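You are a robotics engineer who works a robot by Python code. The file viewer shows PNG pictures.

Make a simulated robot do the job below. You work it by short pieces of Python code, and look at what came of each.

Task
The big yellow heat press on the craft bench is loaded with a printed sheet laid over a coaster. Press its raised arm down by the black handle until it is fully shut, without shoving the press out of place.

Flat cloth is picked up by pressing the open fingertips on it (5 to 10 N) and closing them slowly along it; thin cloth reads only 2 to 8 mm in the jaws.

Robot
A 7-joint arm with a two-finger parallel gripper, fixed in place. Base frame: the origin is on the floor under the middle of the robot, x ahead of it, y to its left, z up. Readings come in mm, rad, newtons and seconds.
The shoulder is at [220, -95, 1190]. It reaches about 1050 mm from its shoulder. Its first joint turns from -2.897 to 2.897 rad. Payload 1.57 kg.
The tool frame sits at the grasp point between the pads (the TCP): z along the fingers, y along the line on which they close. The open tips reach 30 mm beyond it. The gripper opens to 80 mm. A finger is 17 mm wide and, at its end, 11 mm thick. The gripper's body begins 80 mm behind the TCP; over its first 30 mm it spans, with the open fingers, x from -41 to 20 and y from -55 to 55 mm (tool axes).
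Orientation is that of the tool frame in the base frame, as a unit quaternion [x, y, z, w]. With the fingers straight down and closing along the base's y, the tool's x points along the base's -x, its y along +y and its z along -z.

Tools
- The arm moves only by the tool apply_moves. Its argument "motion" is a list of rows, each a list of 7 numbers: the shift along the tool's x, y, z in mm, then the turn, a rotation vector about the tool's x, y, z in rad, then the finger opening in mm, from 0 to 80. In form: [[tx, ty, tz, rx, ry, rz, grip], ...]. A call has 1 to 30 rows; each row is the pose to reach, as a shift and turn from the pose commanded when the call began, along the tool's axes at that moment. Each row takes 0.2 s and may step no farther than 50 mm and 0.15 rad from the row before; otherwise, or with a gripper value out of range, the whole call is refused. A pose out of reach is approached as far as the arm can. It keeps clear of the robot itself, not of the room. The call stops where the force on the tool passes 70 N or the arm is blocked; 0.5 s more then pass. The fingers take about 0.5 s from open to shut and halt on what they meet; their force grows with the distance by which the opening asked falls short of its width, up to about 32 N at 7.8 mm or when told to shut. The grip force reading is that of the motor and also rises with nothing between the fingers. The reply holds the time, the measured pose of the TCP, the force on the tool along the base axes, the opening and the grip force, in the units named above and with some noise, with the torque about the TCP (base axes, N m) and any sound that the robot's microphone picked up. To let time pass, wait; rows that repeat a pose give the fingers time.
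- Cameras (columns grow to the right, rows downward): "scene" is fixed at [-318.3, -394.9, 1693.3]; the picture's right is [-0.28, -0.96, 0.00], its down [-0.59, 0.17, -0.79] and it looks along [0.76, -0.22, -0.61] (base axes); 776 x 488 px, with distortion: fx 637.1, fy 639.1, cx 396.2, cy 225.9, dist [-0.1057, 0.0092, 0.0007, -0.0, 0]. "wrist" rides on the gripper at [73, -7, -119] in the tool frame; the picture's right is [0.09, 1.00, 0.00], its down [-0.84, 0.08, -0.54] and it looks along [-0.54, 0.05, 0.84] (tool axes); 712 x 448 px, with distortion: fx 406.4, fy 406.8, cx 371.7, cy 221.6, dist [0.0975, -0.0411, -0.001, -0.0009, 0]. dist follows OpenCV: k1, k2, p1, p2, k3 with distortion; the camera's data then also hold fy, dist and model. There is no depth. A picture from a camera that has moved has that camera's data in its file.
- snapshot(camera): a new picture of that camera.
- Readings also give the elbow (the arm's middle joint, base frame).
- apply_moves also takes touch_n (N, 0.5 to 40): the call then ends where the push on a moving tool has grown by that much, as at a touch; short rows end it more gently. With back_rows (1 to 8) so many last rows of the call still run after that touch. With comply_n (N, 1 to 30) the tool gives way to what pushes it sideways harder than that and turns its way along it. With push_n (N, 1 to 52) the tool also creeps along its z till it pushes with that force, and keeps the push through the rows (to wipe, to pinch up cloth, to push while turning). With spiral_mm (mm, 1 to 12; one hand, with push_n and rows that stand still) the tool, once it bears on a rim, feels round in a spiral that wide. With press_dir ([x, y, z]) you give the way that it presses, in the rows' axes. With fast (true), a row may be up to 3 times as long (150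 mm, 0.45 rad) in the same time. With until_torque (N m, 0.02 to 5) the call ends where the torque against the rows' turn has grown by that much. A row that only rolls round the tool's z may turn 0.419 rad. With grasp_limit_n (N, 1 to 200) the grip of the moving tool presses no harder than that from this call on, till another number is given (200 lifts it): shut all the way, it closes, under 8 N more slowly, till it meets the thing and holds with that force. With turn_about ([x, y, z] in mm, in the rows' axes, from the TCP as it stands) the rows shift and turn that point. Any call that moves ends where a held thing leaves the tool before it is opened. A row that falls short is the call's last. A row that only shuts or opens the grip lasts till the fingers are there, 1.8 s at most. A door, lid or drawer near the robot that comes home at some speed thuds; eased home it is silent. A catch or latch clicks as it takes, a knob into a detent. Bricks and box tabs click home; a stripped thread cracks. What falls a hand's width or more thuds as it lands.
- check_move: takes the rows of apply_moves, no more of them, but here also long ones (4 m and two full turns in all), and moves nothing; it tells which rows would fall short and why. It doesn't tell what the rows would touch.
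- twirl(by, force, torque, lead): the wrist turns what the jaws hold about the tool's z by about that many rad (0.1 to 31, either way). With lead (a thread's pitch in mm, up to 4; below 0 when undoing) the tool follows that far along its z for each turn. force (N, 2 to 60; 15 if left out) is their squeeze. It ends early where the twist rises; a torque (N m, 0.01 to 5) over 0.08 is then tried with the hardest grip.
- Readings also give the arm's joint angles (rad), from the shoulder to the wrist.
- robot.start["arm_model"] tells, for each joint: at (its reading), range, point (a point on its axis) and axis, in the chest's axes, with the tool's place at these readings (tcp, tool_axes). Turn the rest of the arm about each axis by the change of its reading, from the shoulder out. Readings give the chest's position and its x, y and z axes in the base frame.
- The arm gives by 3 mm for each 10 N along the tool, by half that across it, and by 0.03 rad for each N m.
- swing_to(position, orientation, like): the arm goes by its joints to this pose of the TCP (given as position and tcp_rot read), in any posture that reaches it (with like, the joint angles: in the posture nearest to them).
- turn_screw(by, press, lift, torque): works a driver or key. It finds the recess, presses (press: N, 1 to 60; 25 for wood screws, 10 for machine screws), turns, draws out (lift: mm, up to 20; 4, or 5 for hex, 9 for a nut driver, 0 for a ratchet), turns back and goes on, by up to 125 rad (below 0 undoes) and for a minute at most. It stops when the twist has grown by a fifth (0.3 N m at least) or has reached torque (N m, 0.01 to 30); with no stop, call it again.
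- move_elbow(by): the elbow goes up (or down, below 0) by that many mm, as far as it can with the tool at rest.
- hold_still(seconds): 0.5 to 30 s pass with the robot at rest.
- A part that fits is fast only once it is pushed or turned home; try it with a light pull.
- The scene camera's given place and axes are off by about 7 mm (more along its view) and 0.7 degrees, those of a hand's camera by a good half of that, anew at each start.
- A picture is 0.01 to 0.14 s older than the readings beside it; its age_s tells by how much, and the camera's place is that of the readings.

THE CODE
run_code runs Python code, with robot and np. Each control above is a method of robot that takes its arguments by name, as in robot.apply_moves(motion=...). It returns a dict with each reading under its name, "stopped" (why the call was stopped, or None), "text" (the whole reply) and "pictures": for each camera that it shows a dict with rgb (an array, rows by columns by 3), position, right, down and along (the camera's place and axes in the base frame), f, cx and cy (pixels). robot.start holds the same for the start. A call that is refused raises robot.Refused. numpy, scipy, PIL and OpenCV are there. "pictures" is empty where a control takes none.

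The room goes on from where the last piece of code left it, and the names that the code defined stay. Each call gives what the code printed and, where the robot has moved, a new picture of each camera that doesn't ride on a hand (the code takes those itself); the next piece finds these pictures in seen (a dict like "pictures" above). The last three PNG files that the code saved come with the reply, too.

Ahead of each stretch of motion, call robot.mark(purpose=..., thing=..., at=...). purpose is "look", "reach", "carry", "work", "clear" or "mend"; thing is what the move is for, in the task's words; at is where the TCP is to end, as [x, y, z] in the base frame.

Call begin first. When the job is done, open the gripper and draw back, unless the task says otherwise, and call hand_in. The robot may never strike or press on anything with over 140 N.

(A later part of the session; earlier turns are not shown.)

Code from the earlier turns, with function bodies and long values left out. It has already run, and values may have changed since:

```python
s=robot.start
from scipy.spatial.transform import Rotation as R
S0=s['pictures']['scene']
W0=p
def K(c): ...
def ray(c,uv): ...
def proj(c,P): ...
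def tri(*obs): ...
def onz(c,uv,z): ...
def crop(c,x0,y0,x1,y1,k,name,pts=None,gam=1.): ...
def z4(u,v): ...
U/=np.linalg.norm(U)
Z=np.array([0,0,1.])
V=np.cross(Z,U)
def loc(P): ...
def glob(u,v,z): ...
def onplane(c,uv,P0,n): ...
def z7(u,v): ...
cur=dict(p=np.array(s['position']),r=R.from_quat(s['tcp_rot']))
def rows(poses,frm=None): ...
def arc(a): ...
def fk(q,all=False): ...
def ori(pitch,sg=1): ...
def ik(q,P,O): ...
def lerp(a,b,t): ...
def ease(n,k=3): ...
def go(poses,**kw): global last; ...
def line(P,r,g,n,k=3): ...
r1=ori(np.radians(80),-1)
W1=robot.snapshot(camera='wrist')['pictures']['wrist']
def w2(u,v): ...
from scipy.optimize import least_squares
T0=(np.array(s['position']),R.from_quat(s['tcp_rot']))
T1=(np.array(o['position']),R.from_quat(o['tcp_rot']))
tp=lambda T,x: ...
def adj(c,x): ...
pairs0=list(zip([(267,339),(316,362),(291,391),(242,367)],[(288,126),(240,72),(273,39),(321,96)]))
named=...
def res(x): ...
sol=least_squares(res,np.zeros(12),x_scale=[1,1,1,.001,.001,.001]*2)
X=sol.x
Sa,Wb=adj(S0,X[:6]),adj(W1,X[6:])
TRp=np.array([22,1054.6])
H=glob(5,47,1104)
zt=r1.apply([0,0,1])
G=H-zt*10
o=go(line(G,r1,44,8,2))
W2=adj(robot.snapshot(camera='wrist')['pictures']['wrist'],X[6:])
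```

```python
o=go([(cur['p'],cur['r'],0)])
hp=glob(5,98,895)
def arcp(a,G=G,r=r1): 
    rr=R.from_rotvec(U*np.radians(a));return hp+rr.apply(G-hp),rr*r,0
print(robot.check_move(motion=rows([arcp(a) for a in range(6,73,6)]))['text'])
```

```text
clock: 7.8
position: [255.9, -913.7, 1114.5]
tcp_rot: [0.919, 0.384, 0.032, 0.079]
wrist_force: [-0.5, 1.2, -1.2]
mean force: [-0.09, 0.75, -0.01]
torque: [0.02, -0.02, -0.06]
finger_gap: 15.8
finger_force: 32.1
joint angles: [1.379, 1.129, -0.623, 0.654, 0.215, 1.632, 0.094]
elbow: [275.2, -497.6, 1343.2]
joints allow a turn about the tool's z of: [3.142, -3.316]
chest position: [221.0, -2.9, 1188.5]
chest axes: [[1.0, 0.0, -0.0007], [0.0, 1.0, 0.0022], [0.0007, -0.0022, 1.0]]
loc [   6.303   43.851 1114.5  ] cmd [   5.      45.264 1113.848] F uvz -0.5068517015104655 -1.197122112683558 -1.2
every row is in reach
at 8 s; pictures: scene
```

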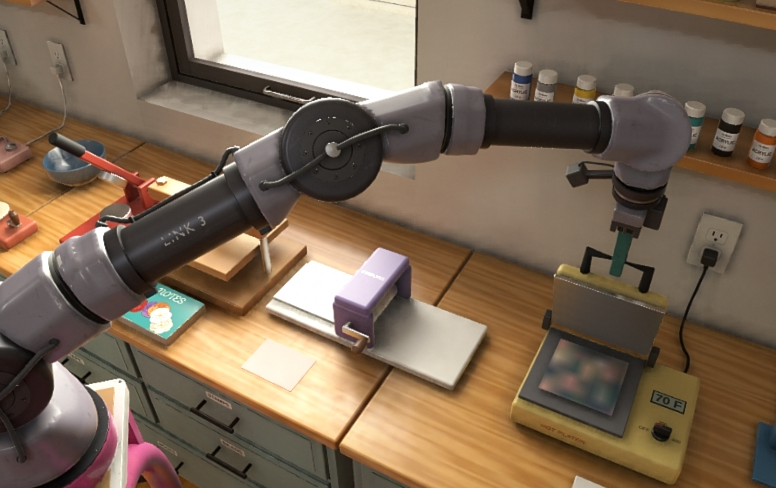

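```python
robot.mark(purpose='work',thing='black handle of the heat press',at=arcp(68)[0].tolist())
def rep(o):
    P=np.array(o['position']);d=P-hp;d-=U*(d@U);er=d/np.linalg.norm(d);et=np.cross(U,er);f=np.array(o.get('mean force',o['wrist_force']))
    print('radius',np.linalg.norm(d),'elev',np.degrees(np.arcsin(er[2])),'Fr',f@er,'Ft',f@et,'Fu',f@U,'Tu',np.array(o['torque'])@U)
rep(o)
o=go([arcp(30*t) for t in ease(12,2)]);rep(o)
W3=adj(robot.snapshot(camera='wrist')['pictures']['wrist'],X[6:])
ref=[tri((Sa,a),(Wb,b))[0] for n,a,b in named[6:]]
crop(W3,0,0,712,448,2,'w.png',proj(W3,ref))
```

```text
radius 226.08041996418177 elev 76.14227215272159 Fr 0.13144018309892153 Ft 0.5745621591255328 Fu -0.47254820237508877 Tu 0.000280028564370422
clock: 10.6
position: [184.0, -841.8, 1059.3]
tcp_rot: [0.866, 0.363, 0.134, 0.316]
wrist_force: [4.0, -0.2, 0.0]
torque: [-0.11, -0.2, -0.03]
finger_gap: 15.8
finger_force: 32.1
joint angles: [1.609, 0.831, -0.279, 1.487, 0.969, 0.972, -0.55]
elbow: [194.2, -443.0, 1454.6]
joints allow a turn about the tool's z of: [3.84, -3.84]
chest position: [221.0, -2.7, 1188.5]
chest axes: [[1.0, 0.0001, -0.0007], [-0.0001, 1.0, 0.002], [0.0007, -0.002, 1.0]]
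loc [   5.297  -57.826 1059.3  ] cmd [   5.     -57.095 1058.16 ] F uvz -2.6574710758753137 2.9963056387635256 0.0
radius 226.4424886291773 elev 46.51633120381485 Fr -2.0619011091724158 Ft -2.174031116814951 Fu -2.6574710758753137 Tu 0.21982242303078203
at 11 s; pictures: scene, w.png
```

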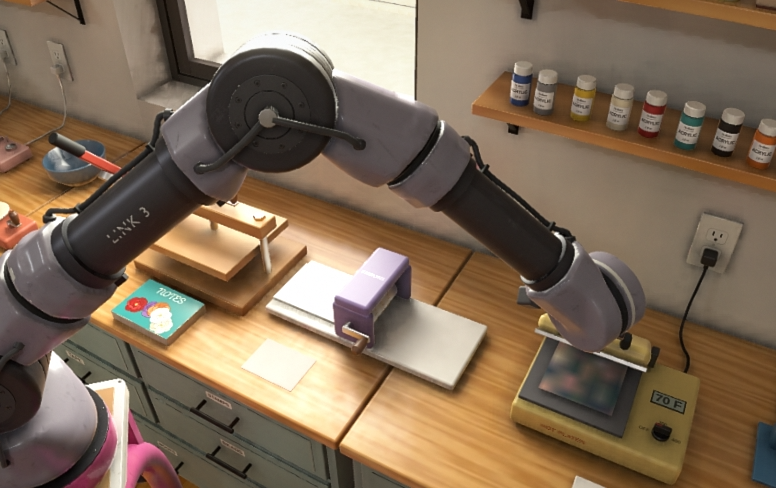

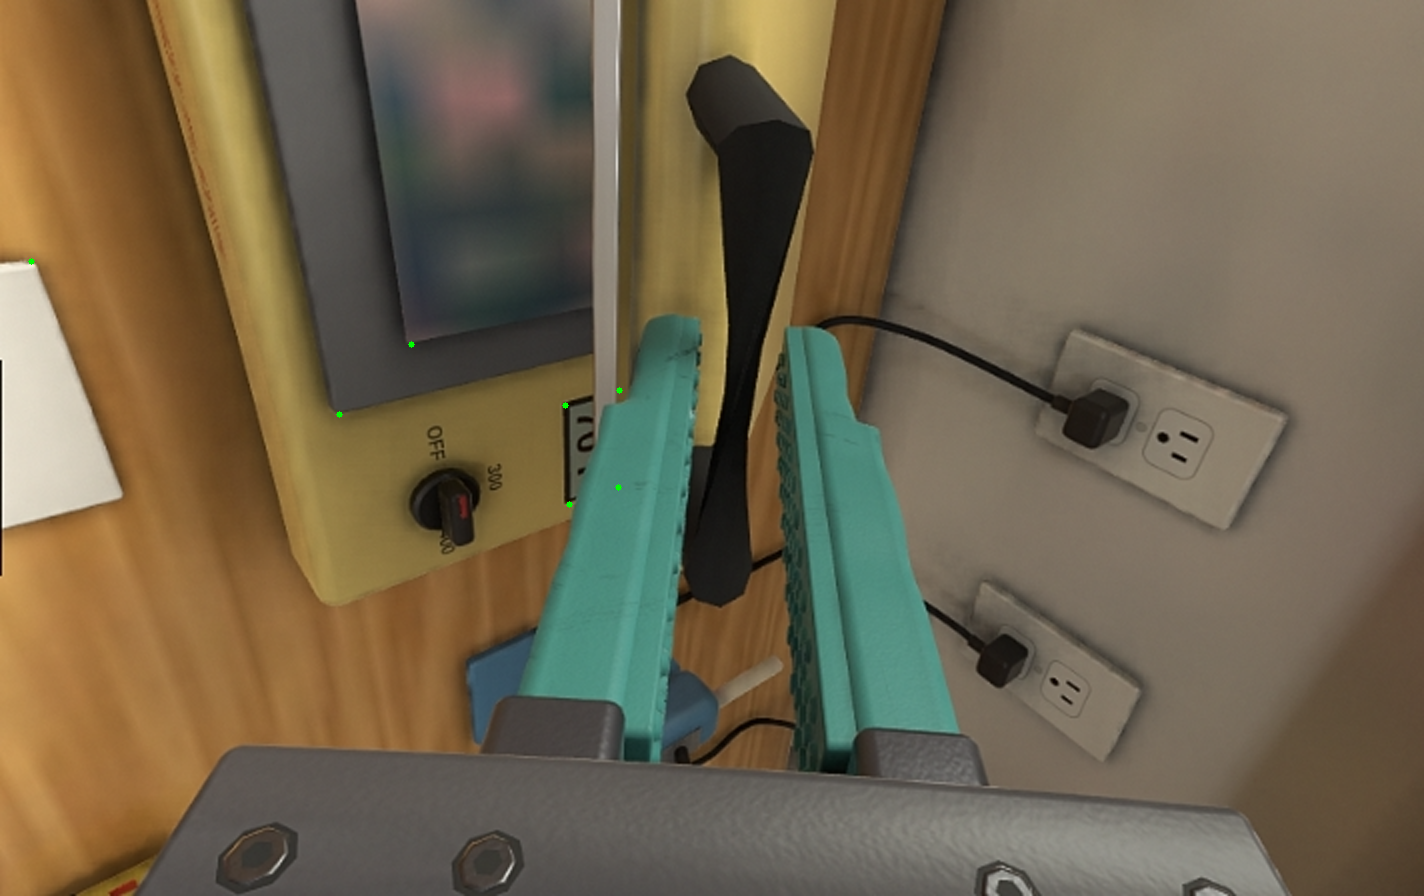

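```python
def arc2(a):
    P,r,g=arcp(a);k=max(0,a-30)/30;d=P-hp;return P-U*.7*k-d/np.linalg.norm(d)*.8*k,r,g
o=go([arc2(30+30*t) for t in ease(12,2)]);rep(o)
W4=adj(robot.snapshot(camera='wrist')['pictures']['wrist'],X[6:])
crop(W4,0,0,712,448,2,'w.png',proj(W4,ref))
```

```text
clock: 13.5
position: [140.8, -798.1, 959.1]
tcp_rot: [0.754, 0.318, 0.223, 0.529]
wrist_force: [1.4, 3.1, 0.6]
torque: [-0.03, -0.17, 0.19]
finger_gap: 15.8
finger_force: 32.5
joint angles: [2.007, 1.058, 0.056, 1.641, 1.386, 1.246, -1.459]
elbow: [54.6, -458.0, 1367.2]
joints allow a turn about the tool's z of: [4.363, -1.571]
chest position: [220.7, -2.4, 1188.5]
chest axes: [[1.0, 0.0, -0.0004], [0.0, 1.0, 0.0017], [0.0004, -0.0017, 1.0]]
loc [   4.335 -119.267  959.1  ] cmd [   4.3   -117.129  958.526] F uvz -3.1937257766446736 -1.1705193990683682 0.6
radius 226.5253726409087 elev 16.437574262888432 Fr 1.292460949923873 Ft -0.24425469599836544 Fu -3.1937257766446736 Tu 0.14239452498236008
at 13 s; pictures: scene, w.png
```

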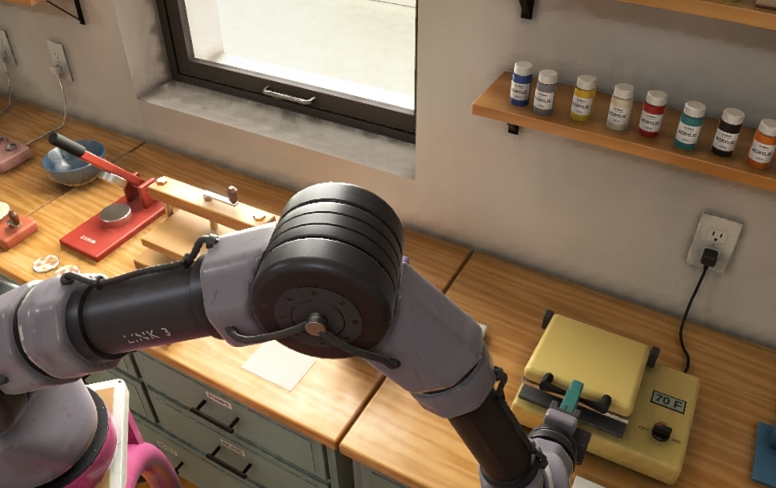

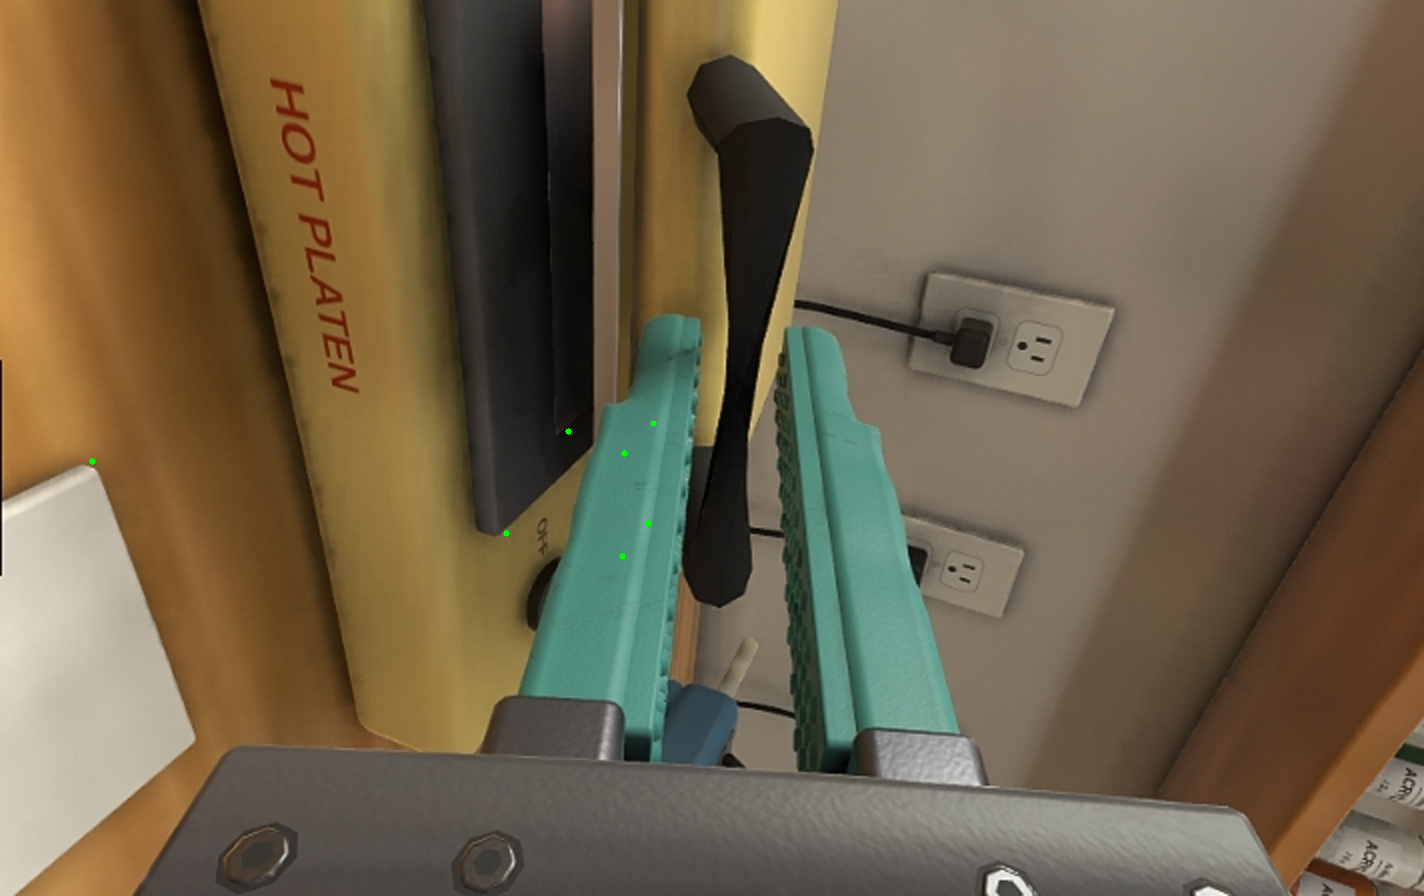

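```python
o=go([arc2(a) for a in np.arange(61,73.1,1)],touch_n=20);rep(o)
W5=adj(robot.snapshot(camera='wrist')['pictures']['wrist'],X[6:])
crop(W5,0,0,712,448,2,'w.png',proj(W5,ref),gam=.7)
```

```text
clock: 16.4
position: [136.7, -794.4, 926.2]
tcp_rot: [0.698, 0.296, 0.253, 0.601]
wrist_force: [2.9, 4.9, 0.7]
torque: [-0.07, -0.11, 0.07]
finger_gap: 15.8
finger_force: 31.8
joint angles: [2.1, 1.211, 0.147, 1.573, 1.347, 1.422, -1.651]
elbow: [13.9, -462.9, 1305.7]
joints allow a turn about the tool's z of: [4.712, -1.396]
chest position: [221.4, -1.4, 1189.5]
chest axes: [[1.0, 0.0, -0.0004], [0.0, 1.0, 0.0017], [0.0004, -0.0017, 1.0]]
stopped in row 12: the force on the tool changed by as much as was asked; the commanded pose now lies on the row's line, as far along as the tool got
loc [   4.563 -124.785  926.2  ] cmd [   4.563 -124.785  926.2  ] F uvz -5.529164003494001 -1.359538680018404 0.7
radius 224.95902840556977 elev 7.9721604790012925 Fr 1.4434838655311615 Ft -0.5046778699501308 Fu -5.529164003494001 Tu 0.12755301107072767
at 17 s; pictures: scene, w.png
```

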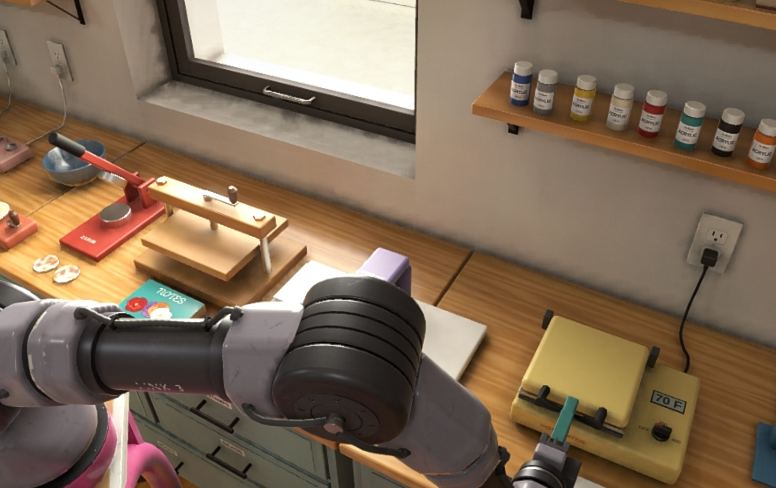

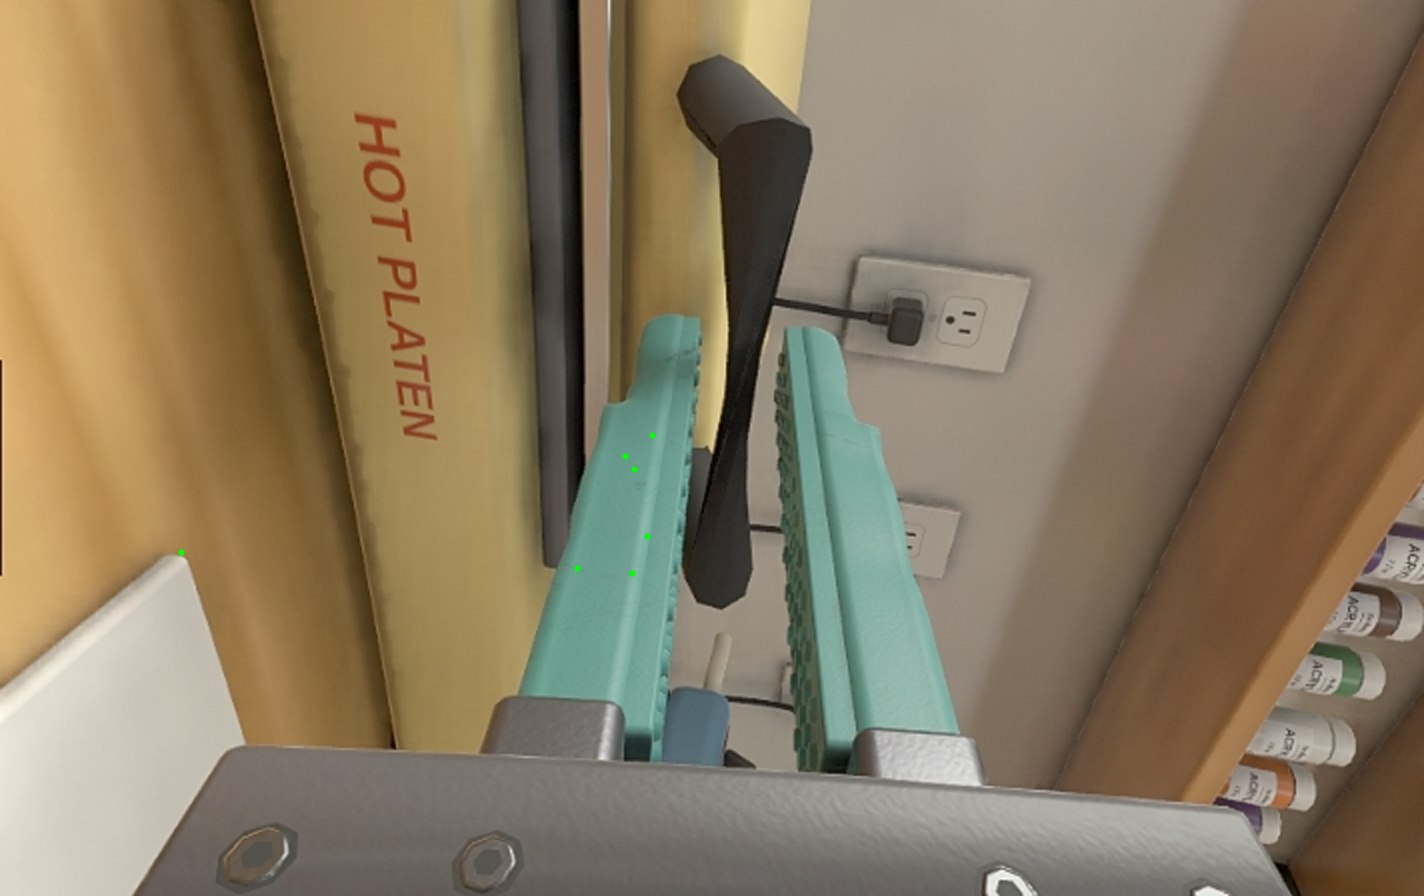

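```python
pf,e=tri((Wb,w2(448,248)),(W2,w2(355,301)),(W3,w2(337,411)),(W4,w2(497,533)));print('plat',loc(pf),e)
sf,e=tri((Wb,w2(493,209)),(W2,w2(406,255)),(W3,w2(410,341)),(W4,w2(559,432)));print('sheet',loc(sf),e)
tr,e=tri((Sa,z7(950,578)),(Wb,w2(670,430)),(W2,w2(602,567)));print('TR',loc(tr),e)
for a in (67,68,69,70): print(a,loc(hp+R.from_rotvec(U*np.radians(a)).apply(tr-hp)))
v0=loc(pf)[1]
row=W5['rgb'][48:53,250:320].mean(0).round().astype(int)
for i,c in enumerate(row): print(250+i,c,loc(onplane(W5,(250+i,50),glob(0,v0,0),V)).round(1))
crop(W5,230,0,370,300,4,'w.png',gam=.45)
crop(seen['scene'],500,295,710,488,5,'a.png',gam=.7)
```

```text
plat [ 88.723 -77.54  876.355] [0.4, 1.2, 1.0, 0.5]
sheet [ 64.804 -52.984 883.155] [0.2, 1.2, 1.3, 0.5]
TR [  89.411   21.441 1055.09 ] [0.3, 0.6, 0.6]
67 [ 89.411 -79.278 887.08 ]
68 [ 89.411 -79.112 883.987]
69 [ 89.411 -78.893 880.898]
70 [ 89.411 -78.62  877.812]
250 [95 81 45] [-33.8 -77.5 866. ]
251 [90 77 43] [-33.8 -77.5 866.5]
252 [87 74 42] [-33.9 -77.5 866.9]
253 [82 71 39] [-33.9 -77.5 867.3]
254 [81 71 39] [-34.  -77.5 867.7]
255 [78 68 37] [-34.  -77.5 868.1]
256 [73 63 35] [-34.1 -77.5 868.5]
257 [66 57 31] [-34.2 -77.5 868.9]
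258 [62 54 30] [-34.2 -77.5 869.4]
259 [61 54 32] [-34.3 -77.5 869.8]
260 [49 43 27] [-34.3 -77.5 870.2]
261 [23 19  9] [-34.4 -77.5 870.6]
262 [26 22 17] [-34.4 -77.5 871. ]
263 [32 28 25] [-34.5 -77.5 871.4]
264 [36 32 29] [-34.6 -77.5 871.8]
265 [40 36 33] [-34.6 -77.5 872.2]
266 [46 42 38] [-34.7 -77.5 872.7]
267 [49 45 40] [-34.7 -77.5 873.1]
268 [52 47 42] [-34.8 -77.5 873.5]
269 [54 49 44] [-34.8 -77.5 873.9]
270 [57 51 46] [-34.9 -77.5 874.3]
271 [57 50 46] [-34.9 -77.5 874.7]
272 [55 49 45] [-35.  -77.5 875.1]
273 [56 50 46] [-35.1 -77.5 875.5]
274 [57 51 47] [-35.1 -77.5 875.9]
275 [57 53 49] [-35.2 -77.5 876.4]
276 [55 51 48] [-35.2 -77.5 876.8]
277 [51 47 45] [-35.3 -77.5 877.2]
278 [47 45 43] [-35.3 -77.5 877.6]
279 [33 32 31] [-35.4 -77.5 878. ]
280 [24 24 23] [-35.4 -77.5 878.4]
281 [22 21 20] [-35.5 -77.5 878.8]
282 [18 17 16] [-35.5 -77.5 879.2]
283 [14 14 13] [-35.6 -77.5 879.6]
284 [9 9 9] [-35.7 -77.5 880. ]
285 [6 6 5] [-35.7 -77.5 880.4]
286 [4 5 4] [-35.8 -77.5 880.9]
287 [2 3 2] [-35.8 -77.5 881.3]
288 [3 1 0] [-35.9 -77.5 881.7]
289 [6 1 0] [-35.9 -77.5 882.1]
290 [48 35 19] [-36.  -77.5 882.5]
291 [115  92  65] [-36.  -77.5 882.9]
292 [131 100  69] [-36.1 -77.5 883.3]
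293 [131  97  65] [-36.1 -77.5 883.7]
294 [131  97  66] [-36.2 -77.5 884.1]
295 [131  97  65] [-36.2 -77.5 884.5]
296 [130  96  65] [-36.3 -77.5 884.9]
297 [130  95  64] [-36.3 -77.5 885.3]
298 [129  95  63] [-36.4 -77.5 885.7]
299 [130  96  65] [-36.5 -77.5 886.1]
300 [129  96  64] [-36.5 -77.5 886.5]
301 [129  97  66] [-36.6 -77.5 887. ]
302 [125  96  69] [-36.6 -77.5 887.4]
303 [128 108  87] [-36.7 -77.5 887.8]
304 [119 105  88] [-36.7 -77.5 888.2]
305 [73 60 40] [-36.8 -77.5 888.6]
306 [67 53 27] [-36.8 -77.5 889. ]
307 [71 56 26] [-36.9 -77.5 889.4]
308 [72 56 26] [-36.9 -77.5 889.8]
309 [71 56 25] [-37.  -77.5 890.2]
310 [71 56 27] [-37.  -77.5 890.6]
311 [69 56 31] [-37.1 -77.5 891. ]
312 [52 40 21] [-37.1 -77.5 891.4]
313 [46 36 19] [-37.2 -77.5 891.8]
314 [48 37 19] [-37.2 -77.5 892.2]
315 [52 39 18] [-37.3 -77.5 892.6]
316 [62 46 21] [-37.3 -77.5 893. ]
317 [72 53 25] [-37.4 -77.5 893.4]
318 [83 61 28] [-37.4 -77.5 893.8]
319 [92 67 31] [-37.5 -77.5 894.2]
at 17 s; pictures: w.png, a.png
```

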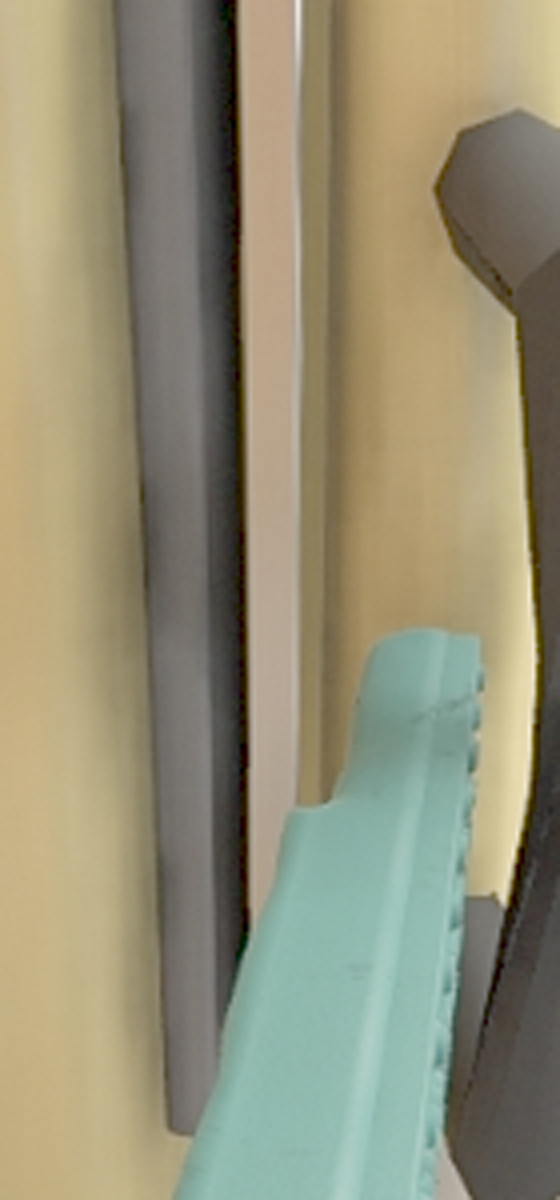

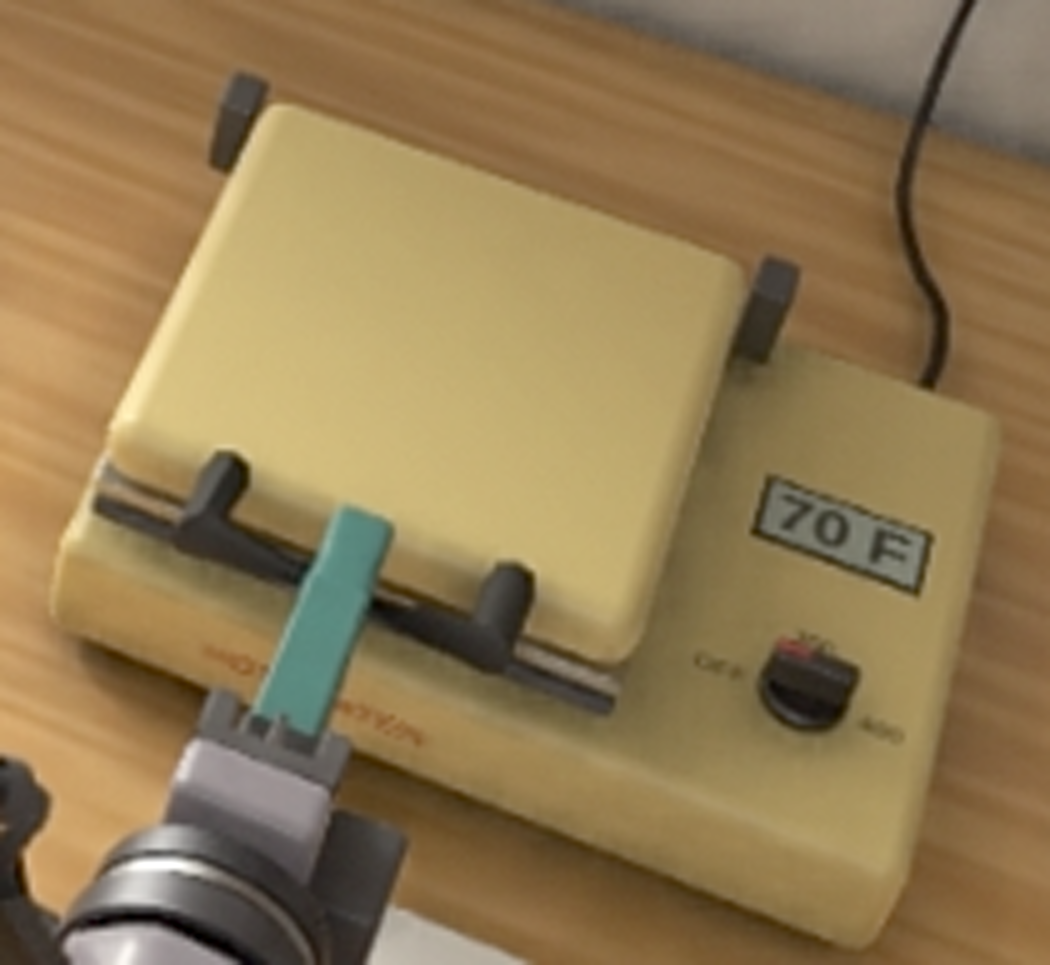

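```python
P0=cur['p'].copy();r0=cur['r'];zt=r0.apply([0,0,1]);PE=P0-zt*110+Z*70
ps=[(P0-zt*110*t+Z*70*max(0,(t-.35)/.65)**2,r0,44+36*min(1,max(0,(t-.4)/.4))) for t in ease(9,2)]
print(robot.check_move(motion=rows(ps))['text'])
robot.mark(purpose='clear',thing='black handle of the heat press',at=PE.tolist())
o=go([(P0,r0,44)])
W6=adj(robot.snapshot(camera='wrist')['pictures']['wrist'],X[6:])
crop(W6,0,0,712,448,2,'w.png',gam=.7)
```

```text
every row is in reach
clock: 20.2
position: [136.4, -794.2, 926.6]
tcp_rot: [0.699, 0.295, 0.254, 0.6]
wrist_force: [0.2, 0.4, -0.9]
mean force: [0.51, 0.06, -0.06]
torque: [0.04, 0.01, -0.01]
finger_gap: 43.6
finger_force: 0.1
joint angles: [2.1, 1.21, 0.147, 1.576, 1.346, 1.422, -1.649]
elbow: [13.8, -463.5, 1301.5]
joints allow a turn about the tool's z of: [4.712, -1.396]
chest position: [221.3, -1.7, 1189.5]
chest axes: [[1.0, 0.0, -0.0004], [0.0, 1.0, 0.0019], [0.0004, -0.0019, 1.0]]
loc [   4.63  -125.139  926.6  ] cmd [   4.563 -124.785  926.2  ] F uvz -0.4256434178430429 -0.13721399654150726 -0.9
at 20 s; pictures: scene, w.png
```

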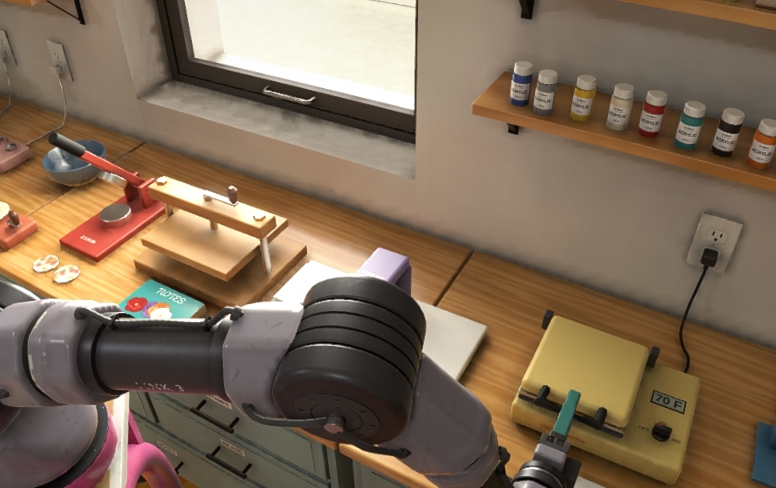

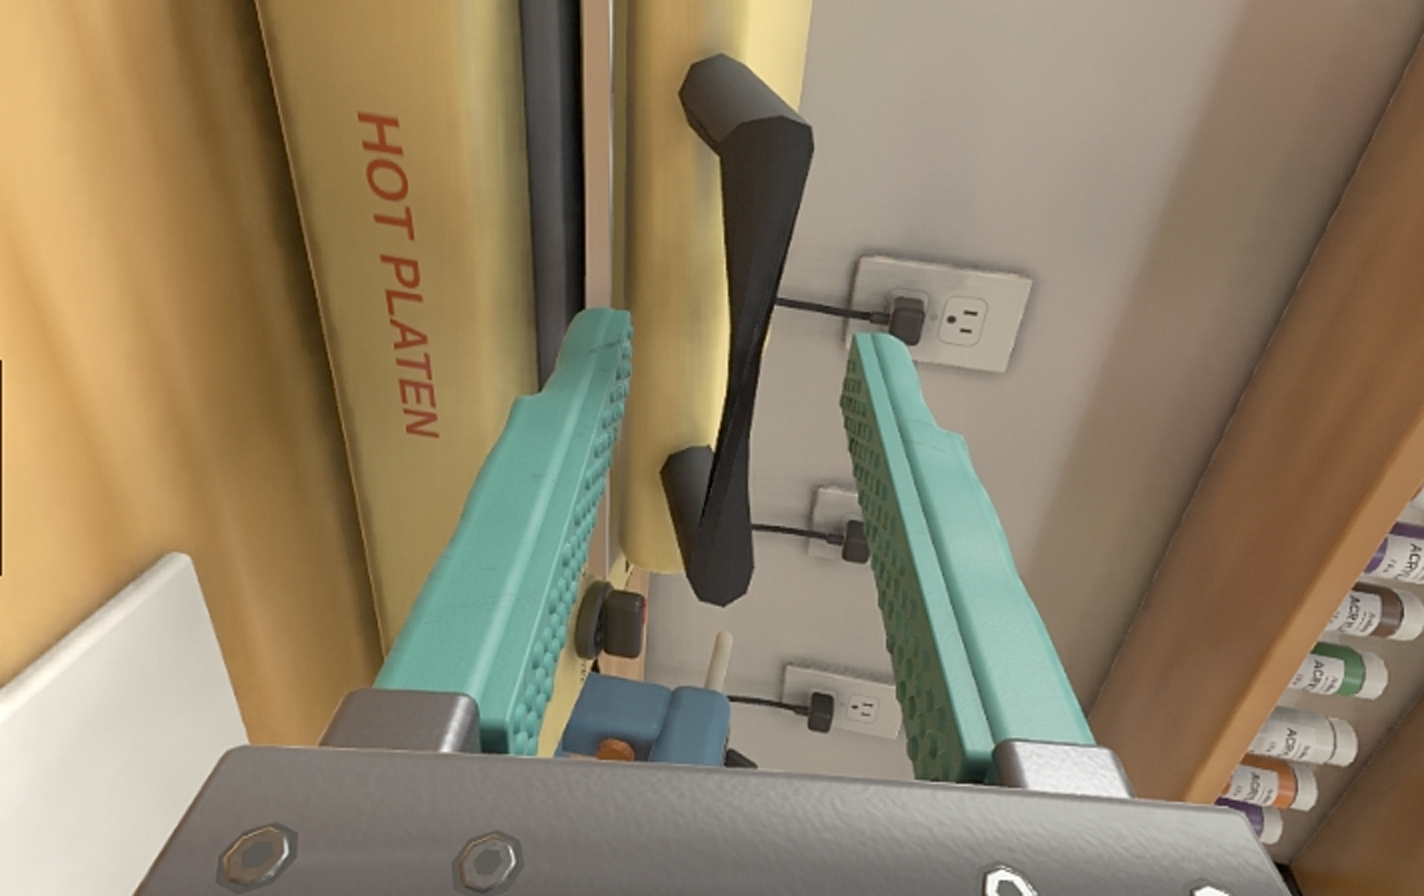

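```python
o=go(ps)
W7=robot.snapshot(camera='wrist')['pictures']['wrist'];crop(W7,0,0,712,448,2,'w.png',gam=.7)
S7=robot.snapshot(camera='scene')['pictures']['scene']
crop({'rgb':(S7['rgb']/2+S0['rgb']/2).astype(np.uint8)},490,235,720,488,4,'a.png',gam=.7)
```

```text
clock: 22.4
position: [58.0, -718.5, 1013.3]
tcp_rot: [0.704, 0.295, 0.249, 0.596]
wrist_force: [-0.4, -0.5, -0.2]
torque: [0.01, -0.02, -0.01]
finger_gap: 79.8
finger_force: 0.2
joint angles: [2.246, 0.993, 0.096, 1.773, 1.176, 1.531, -1.644]
elbow: [-21.4, -398.8, 1393.6]
joints allow a turn about the tool's z of: [4.887, -1.92]
chest position: [221.3, -1.5, 1189.6]
chest axes: [[1.0, 0.0, -0.0003], [0.0, 1.0, 0.0018], [0.0003, -0.0018, 1.0]]
loc [   5.461 -234.118 1013.3  ] cmd [   5.023 -233.546 1012.657] F uvz 0.6370649839427123 0.06440656980519727 -0.2
at 22 s; pictures: scene, w.png, a.png
```

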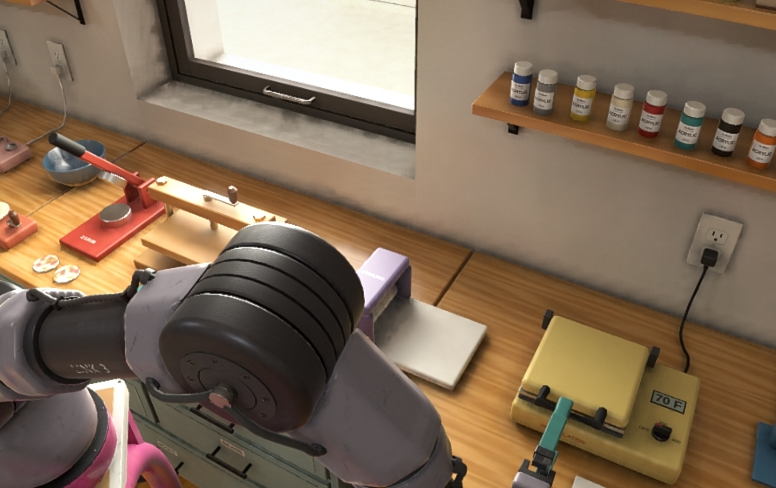

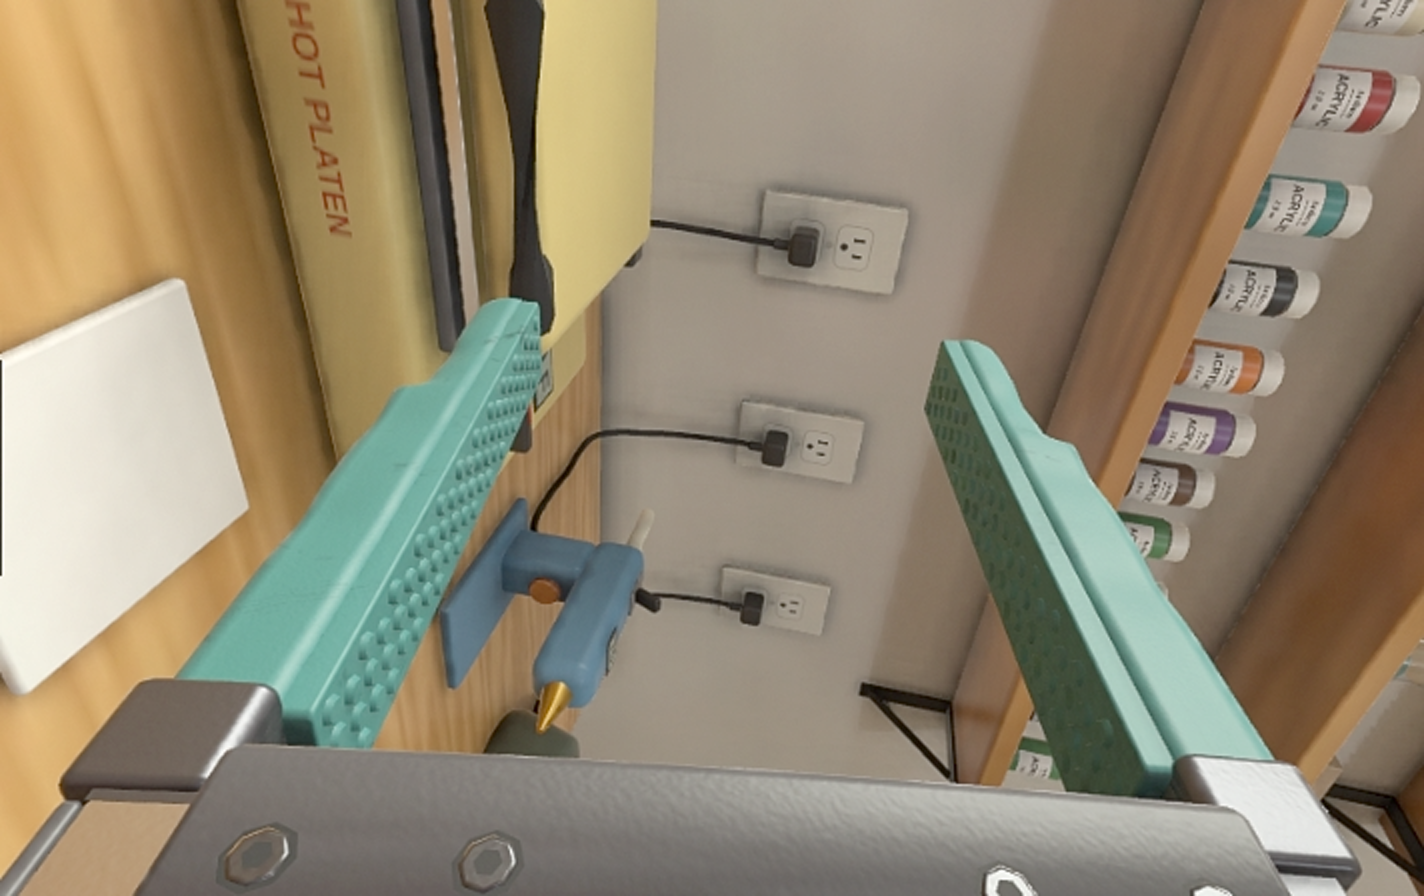

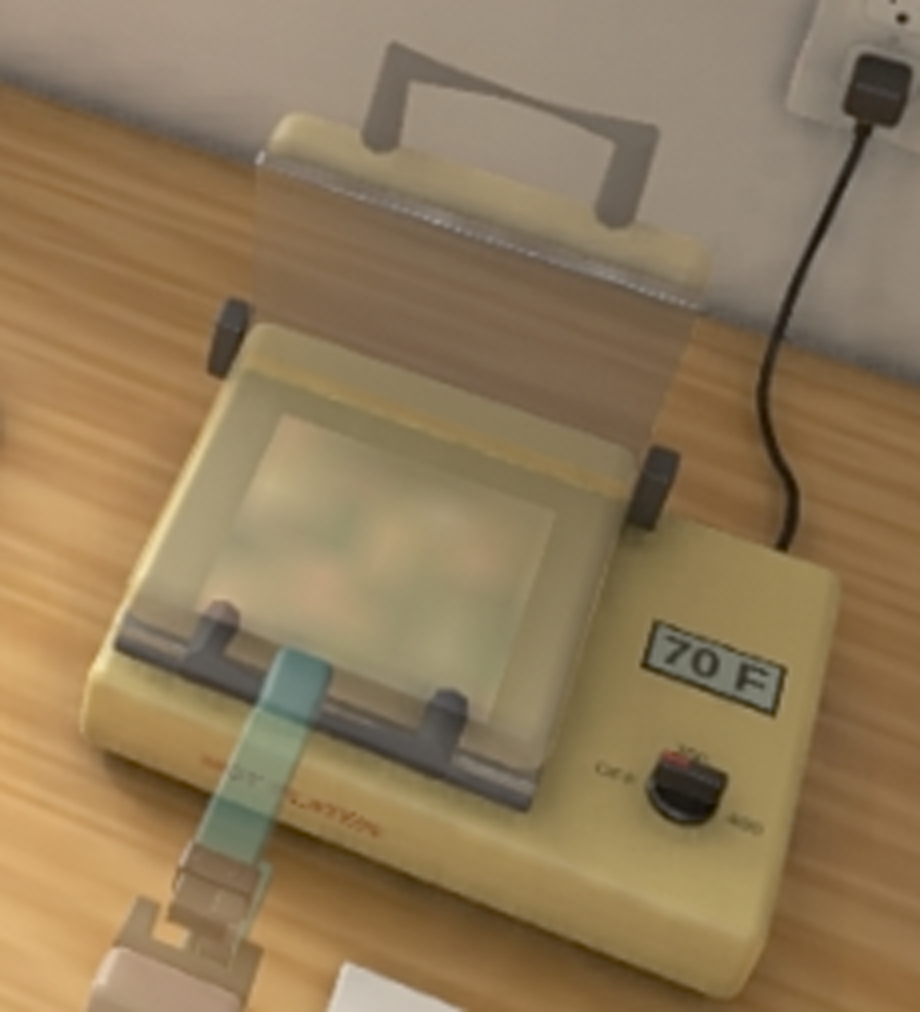

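Request:
hand_in()

```text
Handed in.
```

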